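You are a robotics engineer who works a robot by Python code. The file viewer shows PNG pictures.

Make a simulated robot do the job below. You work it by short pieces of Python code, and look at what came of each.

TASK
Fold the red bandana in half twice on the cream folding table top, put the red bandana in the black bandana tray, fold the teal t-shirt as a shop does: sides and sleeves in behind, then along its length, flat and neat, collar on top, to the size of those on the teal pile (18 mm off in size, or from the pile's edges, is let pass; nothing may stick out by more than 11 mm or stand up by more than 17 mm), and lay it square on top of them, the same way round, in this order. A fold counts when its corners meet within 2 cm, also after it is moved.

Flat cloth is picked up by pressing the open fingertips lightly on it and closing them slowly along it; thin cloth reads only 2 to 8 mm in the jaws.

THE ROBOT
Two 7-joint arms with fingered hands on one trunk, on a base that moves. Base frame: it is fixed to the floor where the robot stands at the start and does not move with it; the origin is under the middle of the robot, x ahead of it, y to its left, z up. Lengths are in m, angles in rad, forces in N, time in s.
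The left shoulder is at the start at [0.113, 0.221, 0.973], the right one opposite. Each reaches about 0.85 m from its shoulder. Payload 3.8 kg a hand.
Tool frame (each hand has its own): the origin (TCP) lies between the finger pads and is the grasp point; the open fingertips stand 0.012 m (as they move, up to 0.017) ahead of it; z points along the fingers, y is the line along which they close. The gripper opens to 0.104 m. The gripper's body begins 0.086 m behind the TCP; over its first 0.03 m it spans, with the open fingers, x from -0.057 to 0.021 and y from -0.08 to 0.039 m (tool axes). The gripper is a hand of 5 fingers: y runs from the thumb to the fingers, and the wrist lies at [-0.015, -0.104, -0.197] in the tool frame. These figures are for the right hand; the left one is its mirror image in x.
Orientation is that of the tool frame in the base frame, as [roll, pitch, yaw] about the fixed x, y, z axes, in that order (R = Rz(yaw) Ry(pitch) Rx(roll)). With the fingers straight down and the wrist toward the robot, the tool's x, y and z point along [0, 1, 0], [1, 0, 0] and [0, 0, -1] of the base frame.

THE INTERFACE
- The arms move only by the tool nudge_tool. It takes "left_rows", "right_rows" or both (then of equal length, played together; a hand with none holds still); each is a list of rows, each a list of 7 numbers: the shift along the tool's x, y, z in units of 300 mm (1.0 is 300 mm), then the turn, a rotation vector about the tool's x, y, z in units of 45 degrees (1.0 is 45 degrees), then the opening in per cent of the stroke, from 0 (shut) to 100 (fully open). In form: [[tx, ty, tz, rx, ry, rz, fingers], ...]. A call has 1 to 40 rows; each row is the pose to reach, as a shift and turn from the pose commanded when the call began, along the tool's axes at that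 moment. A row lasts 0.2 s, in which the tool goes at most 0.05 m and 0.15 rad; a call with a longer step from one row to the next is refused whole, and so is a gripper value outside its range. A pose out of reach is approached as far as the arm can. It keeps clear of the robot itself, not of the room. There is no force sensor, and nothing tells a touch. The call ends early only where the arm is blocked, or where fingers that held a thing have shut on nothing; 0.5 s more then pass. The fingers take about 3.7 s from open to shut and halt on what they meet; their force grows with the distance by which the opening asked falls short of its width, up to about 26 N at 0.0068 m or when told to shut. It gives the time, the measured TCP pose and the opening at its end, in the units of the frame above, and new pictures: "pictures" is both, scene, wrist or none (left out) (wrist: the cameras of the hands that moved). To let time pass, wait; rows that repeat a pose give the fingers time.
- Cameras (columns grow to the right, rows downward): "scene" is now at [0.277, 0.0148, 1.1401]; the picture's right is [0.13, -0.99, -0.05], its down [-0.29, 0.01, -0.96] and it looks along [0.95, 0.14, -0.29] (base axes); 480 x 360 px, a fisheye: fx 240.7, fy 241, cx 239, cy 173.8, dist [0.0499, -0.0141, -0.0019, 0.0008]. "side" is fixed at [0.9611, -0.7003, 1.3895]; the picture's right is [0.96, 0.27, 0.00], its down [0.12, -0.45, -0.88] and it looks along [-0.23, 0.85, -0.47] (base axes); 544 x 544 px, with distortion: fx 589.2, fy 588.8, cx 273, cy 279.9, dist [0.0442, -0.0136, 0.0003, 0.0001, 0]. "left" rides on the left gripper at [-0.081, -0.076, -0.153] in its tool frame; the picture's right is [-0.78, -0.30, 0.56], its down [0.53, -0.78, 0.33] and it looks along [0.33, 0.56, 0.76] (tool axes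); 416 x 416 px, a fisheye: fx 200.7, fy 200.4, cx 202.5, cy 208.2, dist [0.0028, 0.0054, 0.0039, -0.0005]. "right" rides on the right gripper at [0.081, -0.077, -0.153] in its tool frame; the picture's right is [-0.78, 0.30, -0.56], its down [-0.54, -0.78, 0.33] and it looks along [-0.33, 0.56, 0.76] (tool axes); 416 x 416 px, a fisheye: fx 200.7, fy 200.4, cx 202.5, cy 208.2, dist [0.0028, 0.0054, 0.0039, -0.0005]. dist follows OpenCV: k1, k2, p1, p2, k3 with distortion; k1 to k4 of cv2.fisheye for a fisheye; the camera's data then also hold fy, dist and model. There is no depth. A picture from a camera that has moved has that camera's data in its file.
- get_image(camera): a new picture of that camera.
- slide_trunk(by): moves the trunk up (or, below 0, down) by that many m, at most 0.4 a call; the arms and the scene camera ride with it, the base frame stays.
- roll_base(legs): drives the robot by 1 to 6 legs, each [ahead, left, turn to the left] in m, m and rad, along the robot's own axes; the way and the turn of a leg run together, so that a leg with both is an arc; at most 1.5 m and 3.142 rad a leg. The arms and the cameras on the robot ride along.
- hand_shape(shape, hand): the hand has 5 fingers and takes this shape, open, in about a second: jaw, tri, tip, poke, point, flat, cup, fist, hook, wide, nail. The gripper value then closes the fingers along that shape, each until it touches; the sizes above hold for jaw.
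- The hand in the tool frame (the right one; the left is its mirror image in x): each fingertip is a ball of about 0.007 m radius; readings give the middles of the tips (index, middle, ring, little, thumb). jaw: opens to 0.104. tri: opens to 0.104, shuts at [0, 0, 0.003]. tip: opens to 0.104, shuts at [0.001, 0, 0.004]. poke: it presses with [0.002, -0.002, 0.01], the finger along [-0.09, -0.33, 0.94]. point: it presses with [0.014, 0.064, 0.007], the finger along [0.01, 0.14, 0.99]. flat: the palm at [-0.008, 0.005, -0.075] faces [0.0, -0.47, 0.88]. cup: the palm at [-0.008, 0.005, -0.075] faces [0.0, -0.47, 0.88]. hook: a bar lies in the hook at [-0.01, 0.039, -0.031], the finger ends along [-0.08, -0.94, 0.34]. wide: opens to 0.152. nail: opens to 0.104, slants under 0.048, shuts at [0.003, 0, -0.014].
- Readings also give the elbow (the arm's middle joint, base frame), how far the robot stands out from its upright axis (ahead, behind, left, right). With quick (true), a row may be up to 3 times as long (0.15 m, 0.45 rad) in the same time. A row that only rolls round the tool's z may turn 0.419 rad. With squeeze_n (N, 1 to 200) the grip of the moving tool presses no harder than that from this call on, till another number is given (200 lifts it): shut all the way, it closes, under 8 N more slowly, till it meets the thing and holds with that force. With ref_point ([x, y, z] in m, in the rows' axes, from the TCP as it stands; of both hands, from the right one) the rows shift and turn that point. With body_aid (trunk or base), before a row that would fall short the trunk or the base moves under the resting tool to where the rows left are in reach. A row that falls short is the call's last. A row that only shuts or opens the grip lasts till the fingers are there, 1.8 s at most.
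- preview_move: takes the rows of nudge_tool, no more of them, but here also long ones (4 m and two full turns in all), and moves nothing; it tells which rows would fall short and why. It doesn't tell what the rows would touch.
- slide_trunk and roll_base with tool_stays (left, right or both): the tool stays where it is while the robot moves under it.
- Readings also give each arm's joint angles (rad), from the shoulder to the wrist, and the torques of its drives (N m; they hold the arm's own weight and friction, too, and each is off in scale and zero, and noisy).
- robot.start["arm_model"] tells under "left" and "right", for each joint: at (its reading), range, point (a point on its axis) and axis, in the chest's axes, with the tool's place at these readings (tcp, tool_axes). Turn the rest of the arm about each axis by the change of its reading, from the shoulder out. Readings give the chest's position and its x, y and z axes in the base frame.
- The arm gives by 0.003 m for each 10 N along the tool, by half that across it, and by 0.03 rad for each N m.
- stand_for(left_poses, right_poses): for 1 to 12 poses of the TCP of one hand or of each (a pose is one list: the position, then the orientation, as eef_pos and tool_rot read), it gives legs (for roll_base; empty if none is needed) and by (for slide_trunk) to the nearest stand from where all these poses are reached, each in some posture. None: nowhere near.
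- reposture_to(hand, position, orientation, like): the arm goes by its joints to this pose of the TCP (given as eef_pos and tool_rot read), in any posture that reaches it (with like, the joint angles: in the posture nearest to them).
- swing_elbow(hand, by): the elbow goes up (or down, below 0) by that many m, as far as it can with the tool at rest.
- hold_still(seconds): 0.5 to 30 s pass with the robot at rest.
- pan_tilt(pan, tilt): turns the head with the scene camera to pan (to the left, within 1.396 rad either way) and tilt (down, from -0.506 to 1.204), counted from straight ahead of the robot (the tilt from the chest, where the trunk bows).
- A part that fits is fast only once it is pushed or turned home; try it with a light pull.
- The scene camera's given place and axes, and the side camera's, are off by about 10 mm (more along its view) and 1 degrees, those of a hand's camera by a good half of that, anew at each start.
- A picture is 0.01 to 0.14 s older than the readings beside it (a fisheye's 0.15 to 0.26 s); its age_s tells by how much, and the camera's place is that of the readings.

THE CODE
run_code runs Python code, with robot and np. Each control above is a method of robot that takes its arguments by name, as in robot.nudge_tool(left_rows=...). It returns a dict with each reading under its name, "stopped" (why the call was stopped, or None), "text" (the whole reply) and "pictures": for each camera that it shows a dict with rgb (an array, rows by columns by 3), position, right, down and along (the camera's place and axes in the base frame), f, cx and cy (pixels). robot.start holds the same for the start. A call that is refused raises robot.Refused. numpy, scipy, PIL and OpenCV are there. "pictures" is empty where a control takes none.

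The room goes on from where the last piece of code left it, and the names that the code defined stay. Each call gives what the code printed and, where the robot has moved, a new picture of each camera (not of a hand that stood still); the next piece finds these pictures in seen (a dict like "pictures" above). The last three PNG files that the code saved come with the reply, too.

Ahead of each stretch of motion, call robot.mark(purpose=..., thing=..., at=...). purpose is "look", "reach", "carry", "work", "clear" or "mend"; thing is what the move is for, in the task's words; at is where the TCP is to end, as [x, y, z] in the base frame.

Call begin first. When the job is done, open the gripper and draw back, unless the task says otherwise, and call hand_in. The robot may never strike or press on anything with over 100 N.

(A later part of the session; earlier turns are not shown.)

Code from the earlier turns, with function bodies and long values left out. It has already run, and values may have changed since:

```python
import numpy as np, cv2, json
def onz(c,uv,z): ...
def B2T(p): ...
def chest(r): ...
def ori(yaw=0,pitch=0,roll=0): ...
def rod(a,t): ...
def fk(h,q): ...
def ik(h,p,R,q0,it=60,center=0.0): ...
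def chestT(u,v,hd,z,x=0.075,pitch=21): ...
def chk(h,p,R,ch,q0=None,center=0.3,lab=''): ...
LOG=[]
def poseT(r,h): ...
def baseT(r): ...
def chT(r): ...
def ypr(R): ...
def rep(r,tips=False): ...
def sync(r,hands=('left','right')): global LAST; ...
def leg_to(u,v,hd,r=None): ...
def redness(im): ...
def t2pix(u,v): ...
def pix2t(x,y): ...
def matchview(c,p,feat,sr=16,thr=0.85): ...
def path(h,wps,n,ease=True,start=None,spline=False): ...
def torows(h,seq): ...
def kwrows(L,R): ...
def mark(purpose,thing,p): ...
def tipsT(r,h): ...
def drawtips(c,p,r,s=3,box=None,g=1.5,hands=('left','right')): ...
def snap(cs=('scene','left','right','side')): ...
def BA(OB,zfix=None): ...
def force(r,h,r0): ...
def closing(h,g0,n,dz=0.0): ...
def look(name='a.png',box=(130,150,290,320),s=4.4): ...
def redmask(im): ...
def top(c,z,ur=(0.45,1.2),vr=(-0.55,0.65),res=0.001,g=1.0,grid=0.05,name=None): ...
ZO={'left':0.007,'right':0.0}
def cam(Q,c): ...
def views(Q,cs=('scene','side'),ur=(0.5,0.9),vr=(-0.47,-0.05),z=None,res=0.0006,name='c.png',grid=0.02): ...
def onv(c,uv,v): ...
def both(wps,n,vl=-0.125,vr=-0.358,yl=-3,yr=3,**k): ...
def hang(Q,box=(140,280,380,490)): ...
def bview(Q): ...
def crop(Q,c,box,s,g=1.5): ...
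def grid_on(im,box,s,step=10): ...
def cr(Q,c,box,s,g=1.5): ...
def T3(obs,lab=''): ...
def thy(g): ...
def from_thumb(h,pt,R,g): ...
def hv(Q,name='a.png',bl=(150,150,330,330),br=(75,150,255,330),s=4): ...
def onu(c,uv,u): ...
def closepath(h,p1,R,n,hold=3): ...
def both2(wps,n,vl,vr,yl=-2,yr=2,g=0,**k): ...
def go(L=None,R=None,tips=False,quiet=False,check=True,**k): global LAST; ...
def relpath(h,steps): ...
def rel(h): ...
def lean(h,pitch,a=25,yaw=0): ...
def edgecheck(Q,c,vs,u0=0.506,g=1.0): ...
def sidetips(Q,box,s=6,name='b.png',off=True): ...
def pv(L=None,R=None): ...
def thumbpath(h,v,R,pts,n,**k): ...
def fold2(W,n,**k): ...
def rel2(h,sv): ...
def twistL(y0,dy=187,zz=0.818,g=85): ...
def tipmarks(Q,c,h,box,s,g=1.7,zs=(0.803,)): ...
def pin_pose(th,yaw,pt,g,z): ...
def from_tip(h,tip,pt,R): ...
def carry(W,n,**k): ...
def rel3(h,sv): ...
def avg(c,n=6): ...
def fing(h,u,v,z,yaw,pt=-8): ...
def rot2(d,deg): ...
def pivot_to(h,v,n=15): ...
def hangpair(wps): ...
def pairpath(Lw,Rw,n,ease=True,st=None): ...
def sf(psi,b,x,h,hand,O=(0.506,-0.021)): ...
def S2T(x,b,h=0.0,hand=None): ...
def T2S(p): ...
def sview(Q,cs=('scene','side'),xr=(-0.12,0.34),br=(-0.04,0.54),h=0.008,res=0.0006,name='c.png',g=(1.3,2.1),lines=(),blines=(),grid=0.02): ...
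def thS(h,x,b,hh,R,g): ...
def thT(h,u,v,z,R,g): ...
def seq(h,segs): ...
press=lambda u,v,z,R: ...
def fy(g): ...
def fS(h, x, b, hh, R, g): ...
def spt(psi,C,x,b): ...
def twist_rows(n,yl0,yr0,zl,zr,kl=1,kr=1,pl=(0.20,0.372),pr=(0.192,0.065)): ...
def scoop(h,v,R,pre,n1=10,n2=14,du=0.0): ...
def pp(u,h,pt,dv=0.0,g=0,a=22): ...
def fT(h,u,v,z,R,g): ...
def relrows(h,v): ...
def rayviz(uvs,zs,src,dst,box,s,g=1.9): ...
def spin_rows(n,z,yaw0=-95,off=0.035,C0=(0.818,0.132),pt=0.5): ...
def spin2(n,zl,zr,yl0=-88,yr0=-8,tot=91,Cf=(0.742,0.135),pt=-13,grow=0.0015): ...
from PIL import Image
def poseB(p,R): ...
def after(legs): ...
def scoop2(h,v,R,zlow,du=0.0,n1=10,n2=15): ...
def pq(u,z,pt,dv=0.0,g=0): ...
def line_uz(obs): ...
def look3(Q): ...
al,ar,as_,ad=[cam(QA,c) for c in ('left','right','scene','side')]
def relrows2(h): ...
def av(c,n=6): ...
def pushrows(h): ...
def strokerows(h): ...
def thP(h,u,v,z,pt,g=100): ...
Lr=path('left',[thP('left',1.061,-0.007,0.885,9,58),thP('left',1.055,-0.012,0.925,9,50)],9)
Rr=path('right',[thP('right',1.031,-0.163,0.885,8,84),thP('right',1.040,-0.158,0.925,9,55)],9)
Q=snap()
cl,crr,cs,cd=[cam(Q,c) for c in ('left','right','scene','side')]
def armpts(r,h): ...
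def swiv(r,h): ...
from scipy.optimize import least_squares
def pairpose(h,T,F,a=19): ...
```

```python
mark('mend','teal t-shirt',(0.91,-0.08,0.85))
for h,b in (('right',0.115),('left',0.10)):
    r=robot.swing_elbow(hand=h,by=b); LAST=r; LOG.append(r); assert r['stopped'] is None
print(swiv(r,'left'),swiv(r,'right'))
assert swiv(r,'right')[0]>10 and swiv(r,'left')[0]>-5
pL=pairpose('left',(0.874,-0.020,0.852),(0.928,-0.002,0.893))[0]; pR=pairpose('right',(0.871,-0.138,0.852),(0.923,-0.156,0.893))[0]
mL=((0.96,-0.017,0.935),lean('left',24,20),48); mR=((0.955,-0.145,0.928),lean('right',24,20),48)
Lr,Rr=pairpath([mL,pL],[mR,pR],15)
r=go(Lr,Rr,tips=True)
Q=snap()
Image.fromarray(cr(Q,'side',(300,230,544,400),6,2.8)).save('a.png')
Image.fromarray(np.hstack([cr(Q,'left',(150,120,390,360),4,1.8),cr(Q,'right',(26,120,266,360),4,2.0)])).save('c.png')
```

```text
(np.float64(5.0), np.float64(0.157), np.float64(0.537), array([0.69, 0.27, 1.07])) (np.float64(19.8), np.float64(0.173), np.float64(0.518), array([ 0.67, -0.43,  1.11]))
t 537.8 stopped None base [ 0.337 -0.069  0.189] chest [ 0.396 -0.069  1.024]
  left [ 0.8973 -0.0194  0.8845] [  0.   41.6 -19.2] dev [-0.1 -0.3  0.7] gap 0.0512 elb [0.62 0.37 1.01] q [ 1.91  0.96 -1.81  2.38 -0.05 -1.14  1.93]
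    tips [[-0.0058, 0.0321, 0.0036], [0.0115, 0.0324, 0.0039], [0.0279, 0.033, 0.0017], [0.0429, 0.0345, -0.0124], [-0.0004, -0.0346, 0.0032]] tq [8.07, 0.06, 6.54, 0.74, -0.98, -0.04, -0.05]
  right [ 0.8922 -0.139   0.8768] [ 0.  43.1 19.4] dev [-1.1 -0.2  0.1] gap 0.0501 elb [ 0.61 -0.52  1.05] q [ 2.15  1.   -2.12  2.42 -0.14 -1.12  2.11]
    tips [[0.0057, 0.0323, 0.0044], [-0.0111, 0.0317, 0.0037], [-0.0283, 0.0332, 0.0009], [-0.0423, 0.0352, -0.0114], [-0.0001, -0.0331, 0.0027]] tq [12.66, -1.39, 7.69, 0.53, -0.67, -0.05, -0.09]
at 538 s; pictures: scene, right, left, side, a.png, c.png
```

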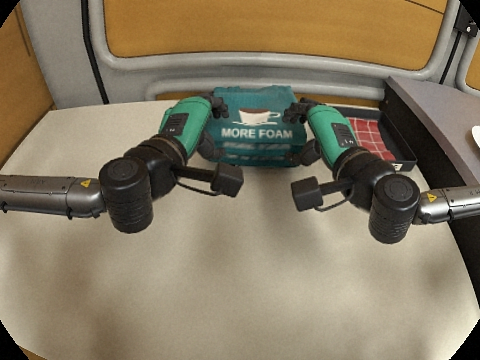

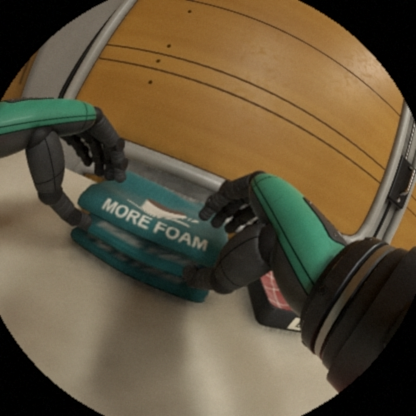

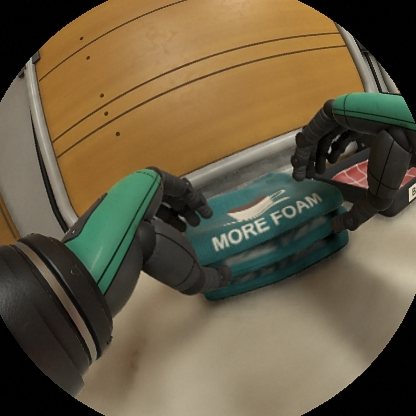

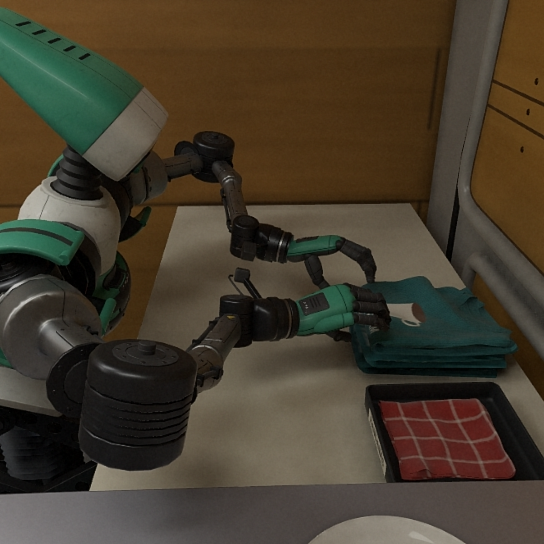

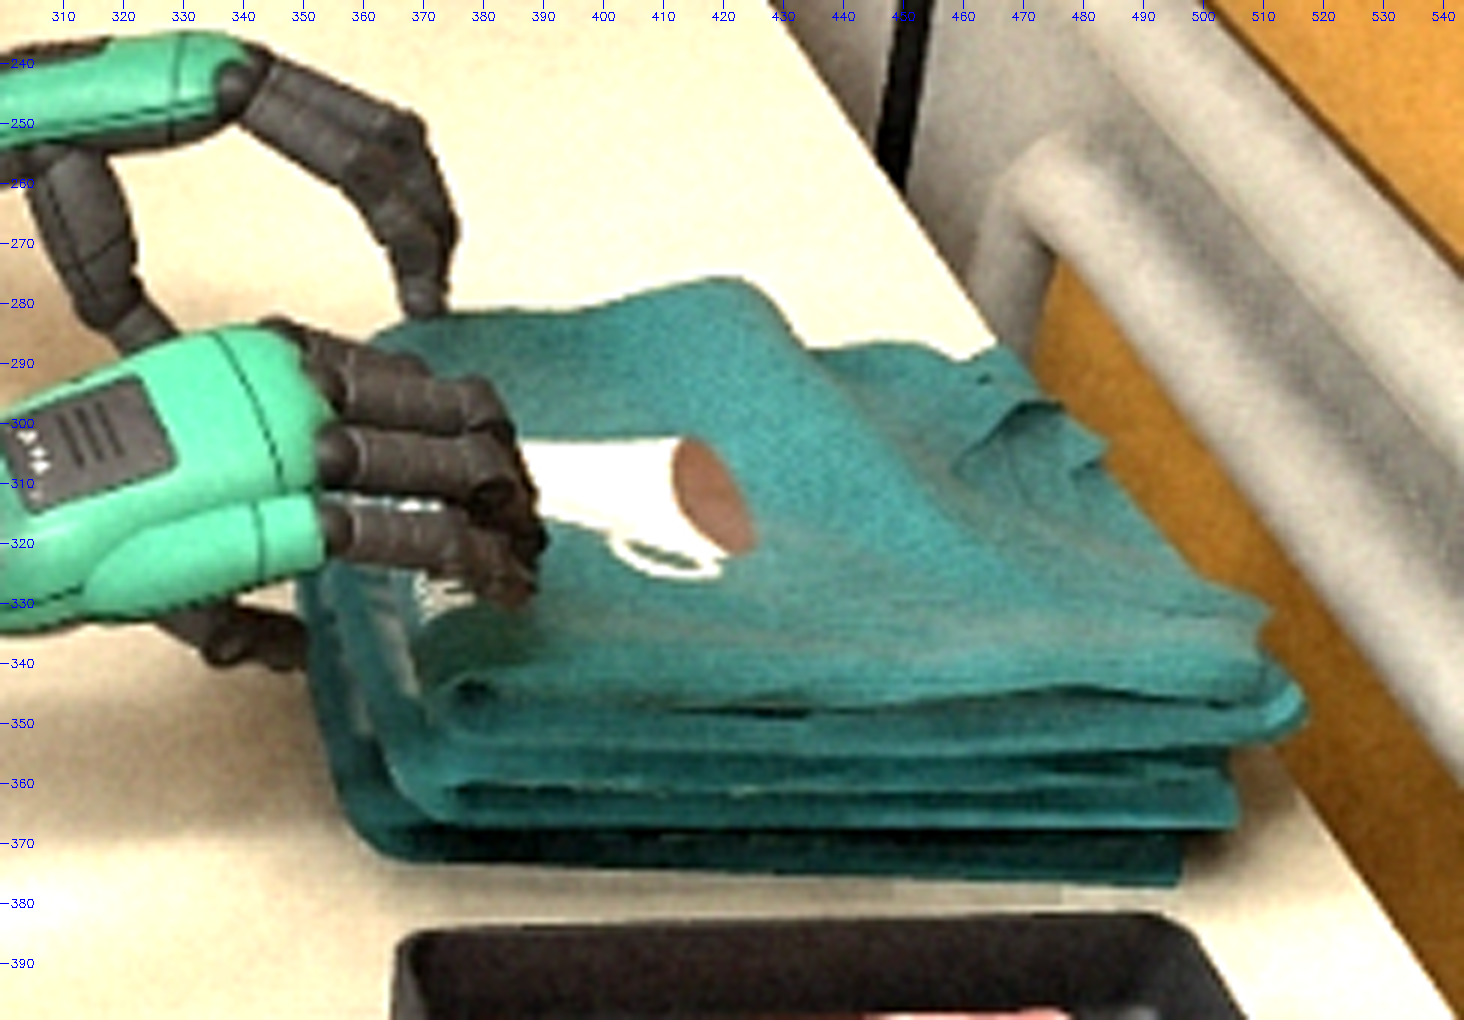

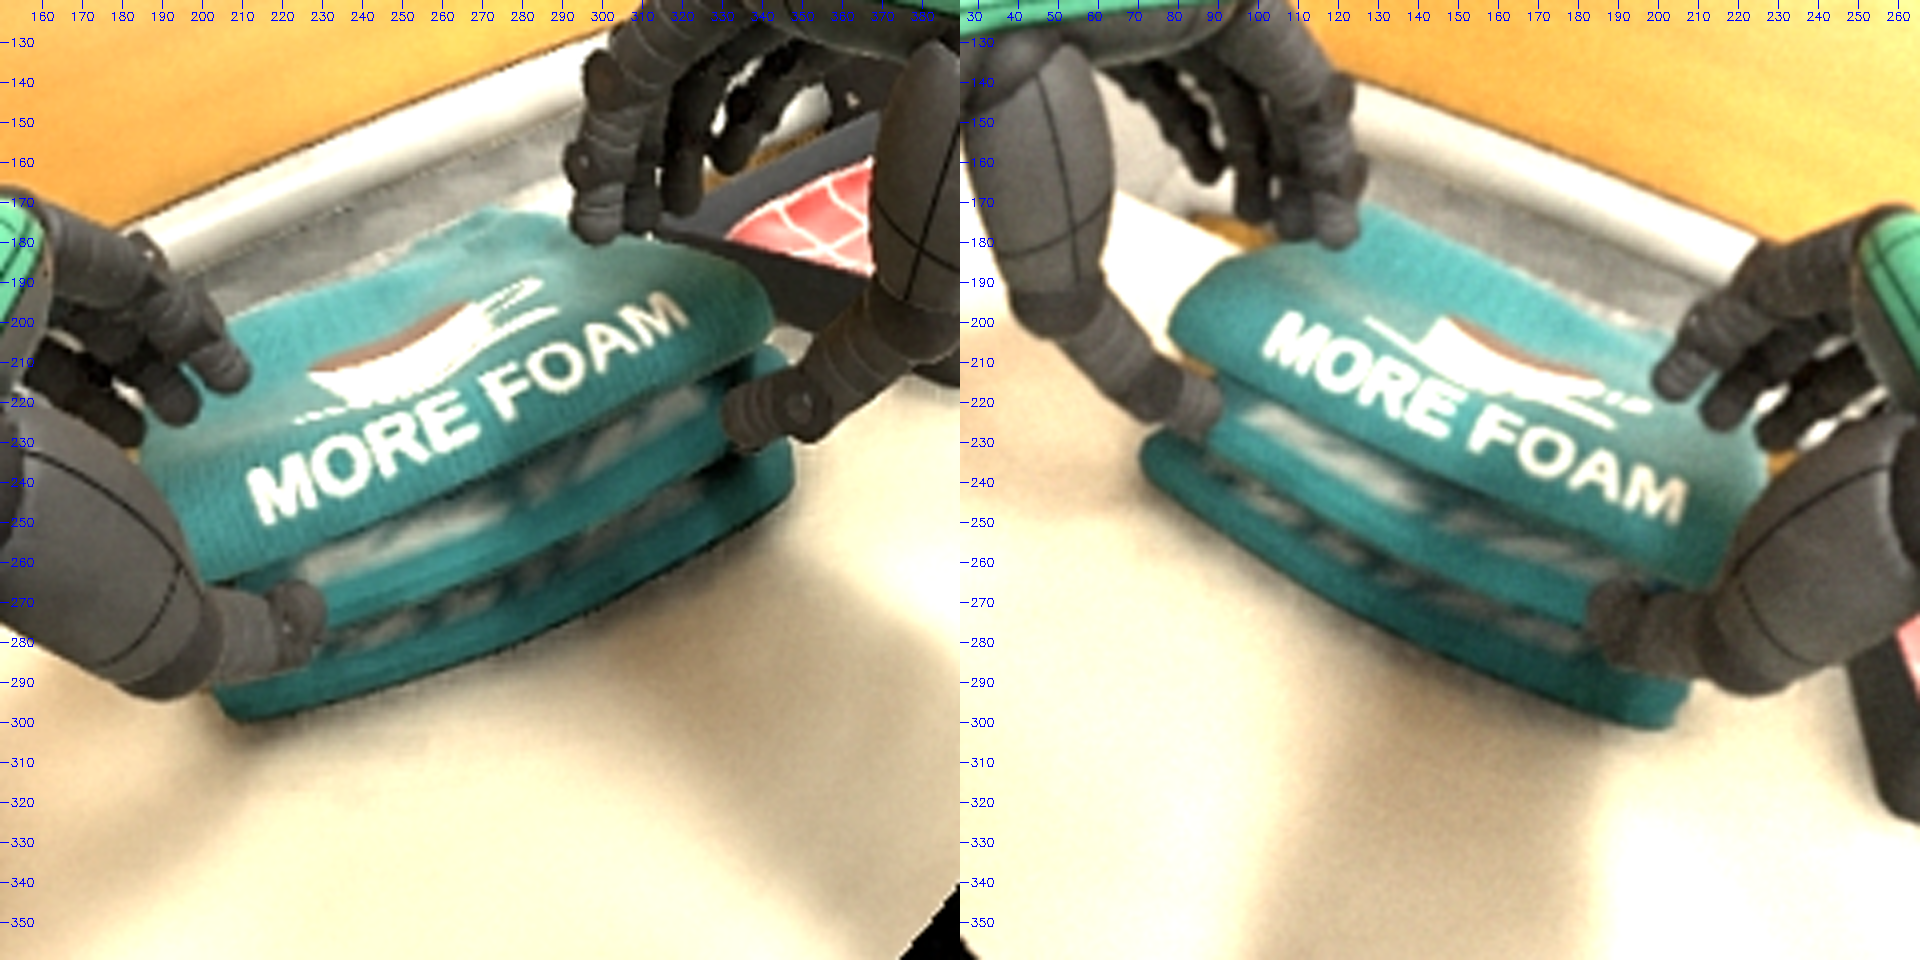

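```python
def pullrows(h):
    if h=='left': v,tu,fu,fv,d=-0.020,0.890,0.946,-0.002,0.015
    else: v,tu,fu,fv,d=-0.138,0.886,0.940,-0.156,0.008
    P=lambda T,F: pairpose(h,T,F)[0]
    return seq(h,[([P((tu-0.008,v,0.832),(fu-0.002,fv,0.876)),P((tu-0.001,v,0.826),(fu,fv,0.862)),P((tu,v,0.826),(fu,fv,0.8520))],9,True),
                  ([P((tu+0.001,v,0.826),(fu-d/2,fv-0.0025,0.8520)),P((tu+0.002,v,0.826),(fu-d,fv-0.005,0.8520))],8,True)])
Lr,Rr=pullrows('left'),pullrows('right')
r=go(Lr,Rr,tips=True)
for h in ('left','right'): print((tipsT(LAST,h)-[0,0,ZO[h]]).round(4))
Q=snap()
def look4(Q):
    Image.fromarray(cr(Q,'side',(300,230,544,400),6,2.8)).save('a.png')
    Image.fromarray(cr(Q,'scene',(180,60,340,180),9,1.6)).save('b.png')
    Image.fromarray(np.hstack([cr(Q,'left',(150,120,390,360),4,1.8),cr(Q,'right',(26,120,266,360),4,2.0)])).save('c.png')
look4(Q)
```

```text
t 542.5 stopped None base [ 0.337 -0.069  0.189] chest [ 0.394 -0.069  1.025]
  left [ 0.9062 -0.0212  0.8513] [ -8.   42.4 -19. ] dev [-0.7 -0.1  1. ] gap 0.0316 elb [0.61 0.38 0.99] q [ 1.8   1.01 -1.82  2.29 -0.22 -0.89  1.96]
    tips [[-0.006, 0.0194, 0.0034], [0.011, 0.0251, 0.0034], [0.0269, 0.0295, 0.0003], [0.0429, 0.0201, -0.0115], [0.0006, -0.0211, 0.0018]] tq [7.83, -0.02, 5.94, 1.42, -0.51, 0.07, -0.01]
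  right [ 0.9067 -0.1409  0.8475] [-5.7 35.7 18.7] dev [-1.1  0.2  3.8] gap 0.0374 elb [ 0.64 -0.5   1.05] q [ 2.14  0.89 -2.1   2.33  0.05 -1.19  2.12]
    tips [[0.0054, 0.026, 0.0036], [-0.0115, 0.0244, 0.0036], [-0.0266, 0.0262, 0.001], [-0.0428, 0.0287, -0.0124], [0.0003, -0.0279, 0.0031]] tq [9.63, -0.69, 3.62, 1.22, 0.4, 0.35, -0.03]
[[ 0.9203 -0.03    0.8564]
 [ 0.9304 -0.0152  0.8562]
 [ 0.9373  0.      0.8575]
 [ 0.9291  0.0203  0.8556]
 [ 0.892  -0.0192  0.8287]]
[[ 0.9293 -0.1368  0.8613]
 [ 0.9296 -0.1529  0.856 ]
 [ 0.9309 -0.1683  0.8551]
 [ 0.9267 -0.1876  0.8627]
 [ 0.886  -0.1375  0.8289]]
at 543 s; pictures: scene, right, left, side, a.png, b.png, c.png
```

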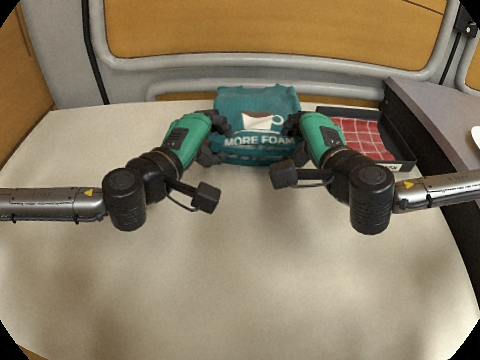

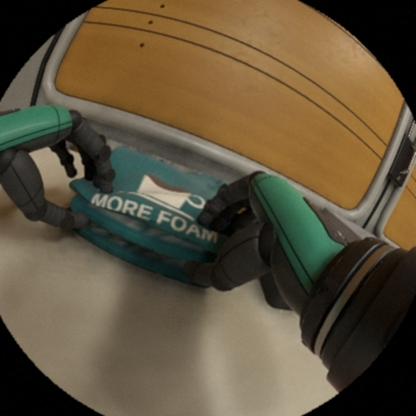

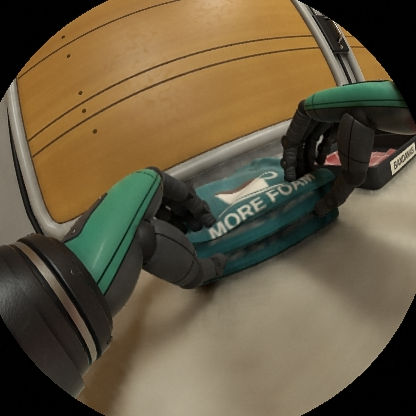

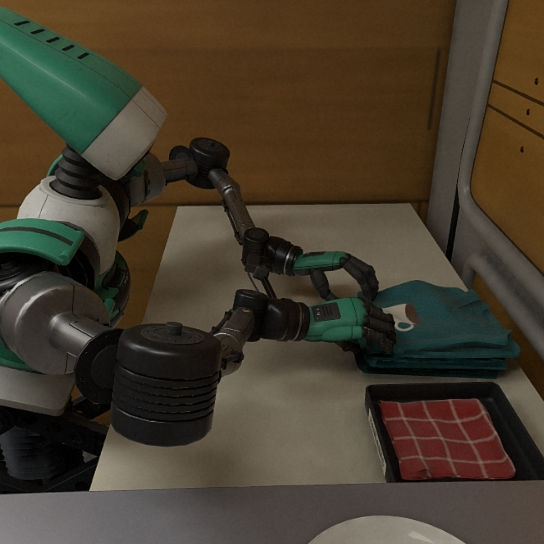

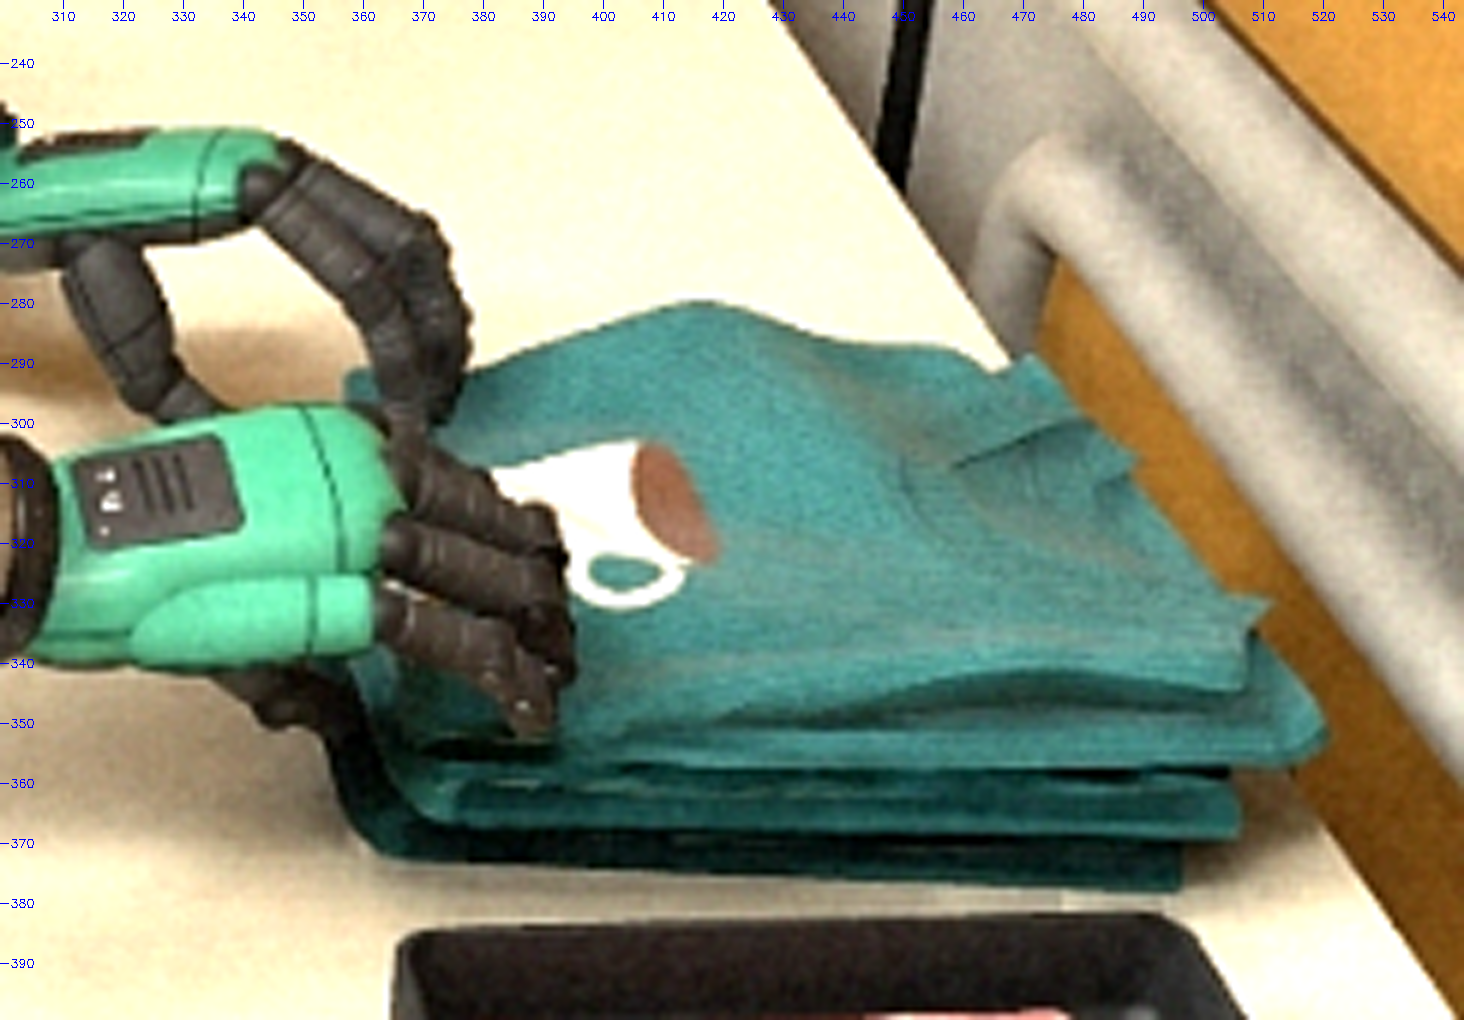

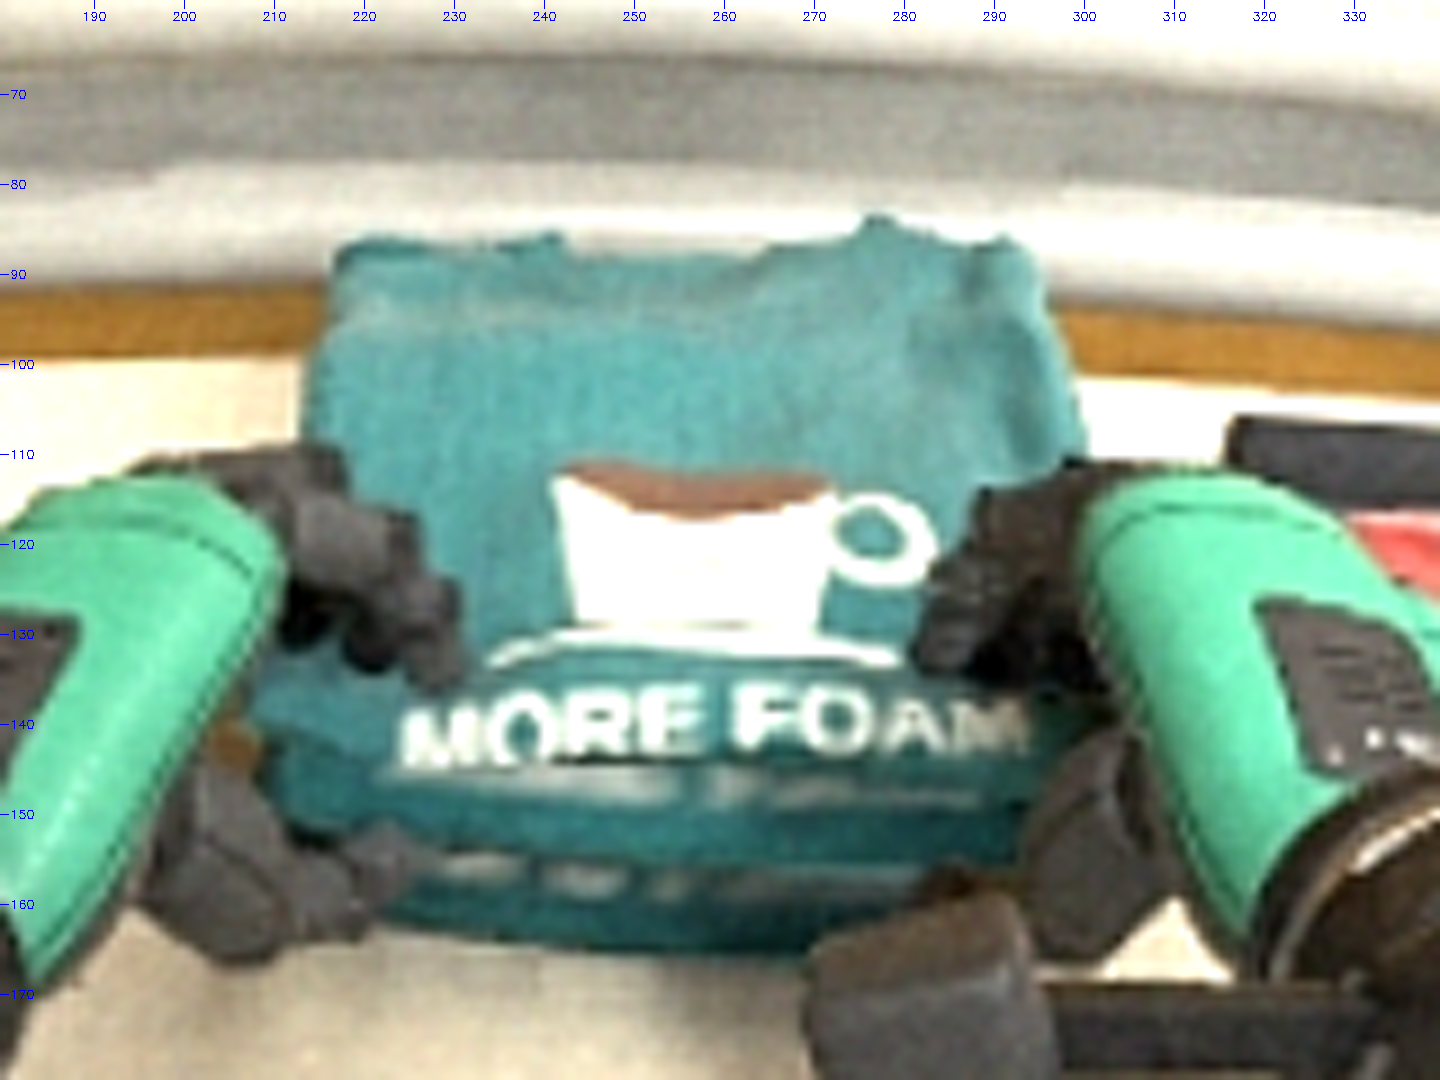

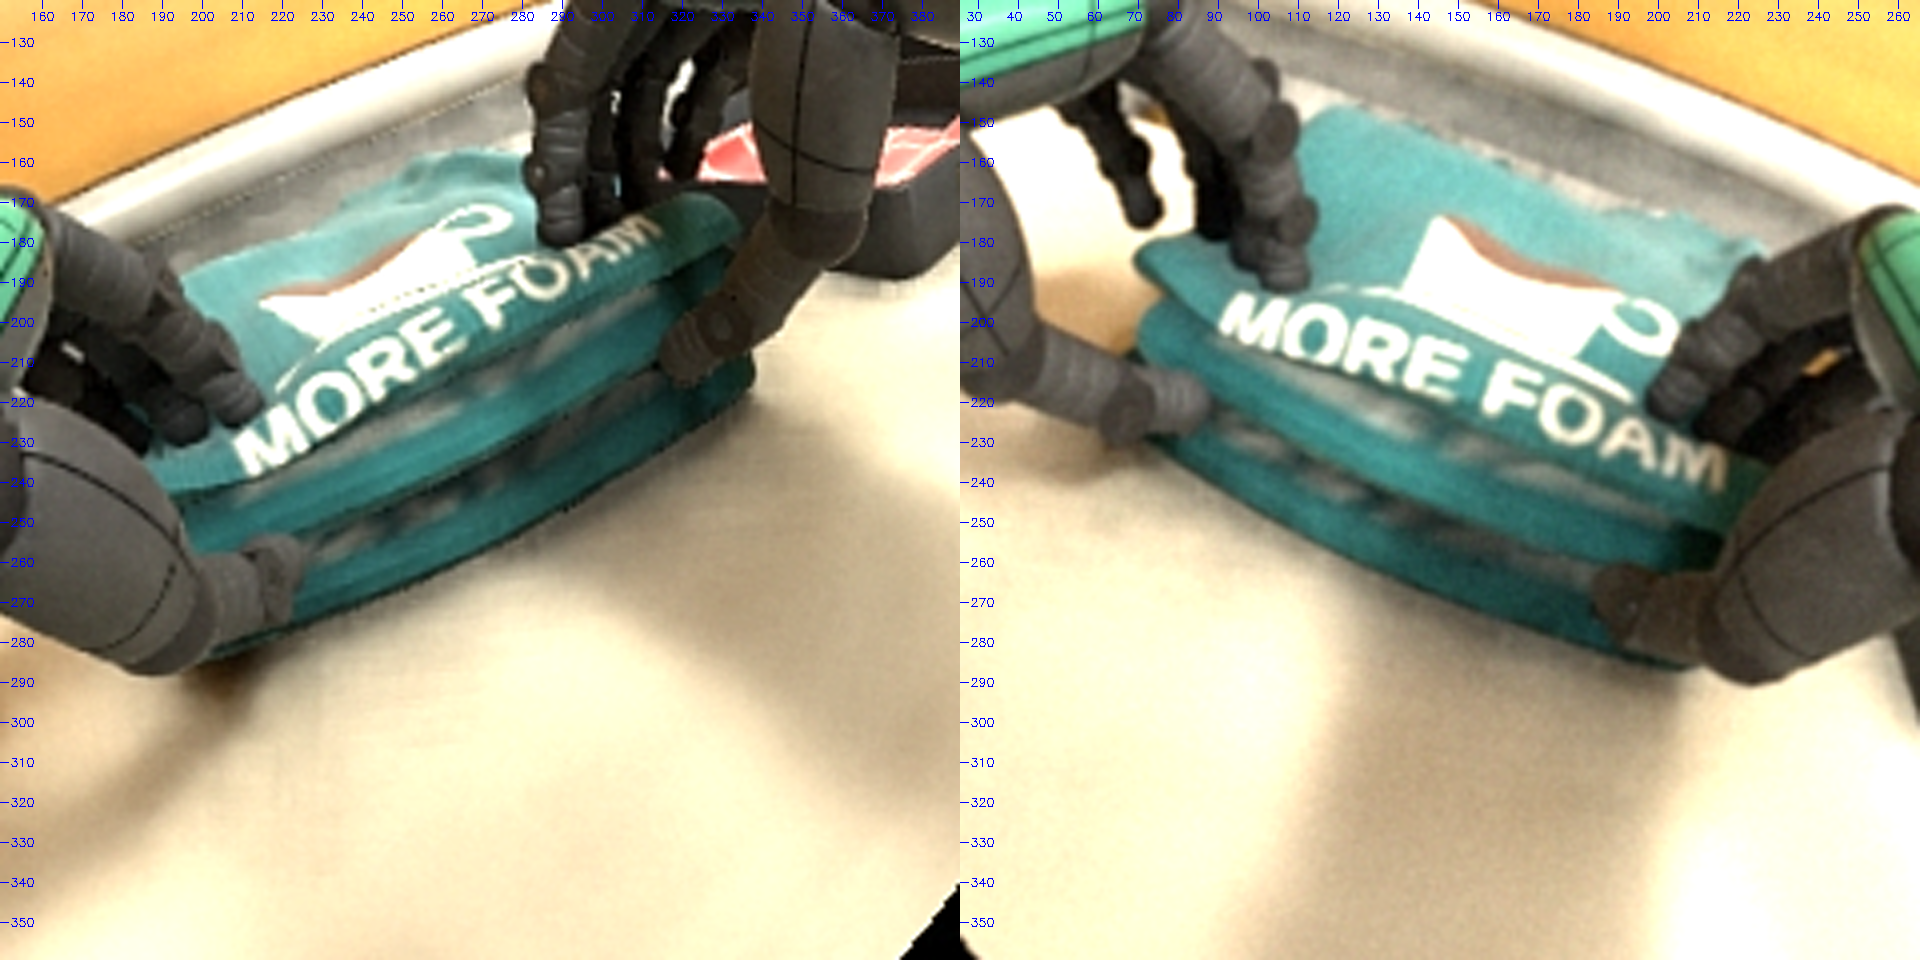

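```python
def liftrows(h):
    v,tu,fu,fv=(-0.020,0.890,0.931,-0.007) if h=='left' else (-0.138,0.886,0.932,-0.161)
    P=lambda T,F: pairpose(h,T,F)[0]
    s=1 if h=='left' else -1
    return path(h,[P((tu-0.005,v,0.842),(fu+0.001,fv,0.875)),P((tu-0.004,v,0.875),(fu+0.006,fv,0.905)),((0.94,v+s*0.012,0.965),lean(h,24,20),60)],12)
Lr,Rr=liftrows('left'),liftrows('right')
mark('clear','teal t-shirt',Rr[-1][0])
r=go(Lr,Rr,tips=True)
Q=snap(); look4(Q)
```

```text
t 546.5 stopped None base [ 0.337 -0.069  0.189] chest [ 0.395 -0.069  1.025]
  left [ 0.9398 -0.0085  0.9655] [ -0.2  24.1 -20.2] dev [-0.2 -0.5  0.5] gap 0.0607 elb [0.62 0.37 1.08] q [ 2.22  0.92 -1.7   2.12  0.82 -0.96  1.56]
    tips [[-0.0055, 0.0381, 0.0042], [0.0119, 0.0382, 0.0034], [0.0273, 0.0379, -0.0004], [0.0428, 0.0403, -0.0111], [0.0005, -0.0392, 0.0027]] tq [9.17, -0.75, 7.33, -1.44, -0.79, 0.45, -0.06]
  right [ 0.9392 -0.1493  0.9658] [-0.1 24.  20.1] dev [-0.8  0.7  0.8] gap 0.0628 elb [ 0.6  -0.51  1.11] q [ 2.46  0.96 -1.95  2.15  0.86 -0.86  1.62]
    tips [[0.0066, 0.0376, 0.0039], [-0.0108, 0.0378, 0.0037], [-0.0277, 0.0395, -0.0005], [-0.0413, 0.0416, -0.0117], [-0.0004, -0.0398, 0.0036]] tq [13.12, -2.69, 8.69, -1.6, -0.58, 0.65, -0.06]
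at 547 s; pictures: scene, right, left, side, a.png, b.png, c.png
```

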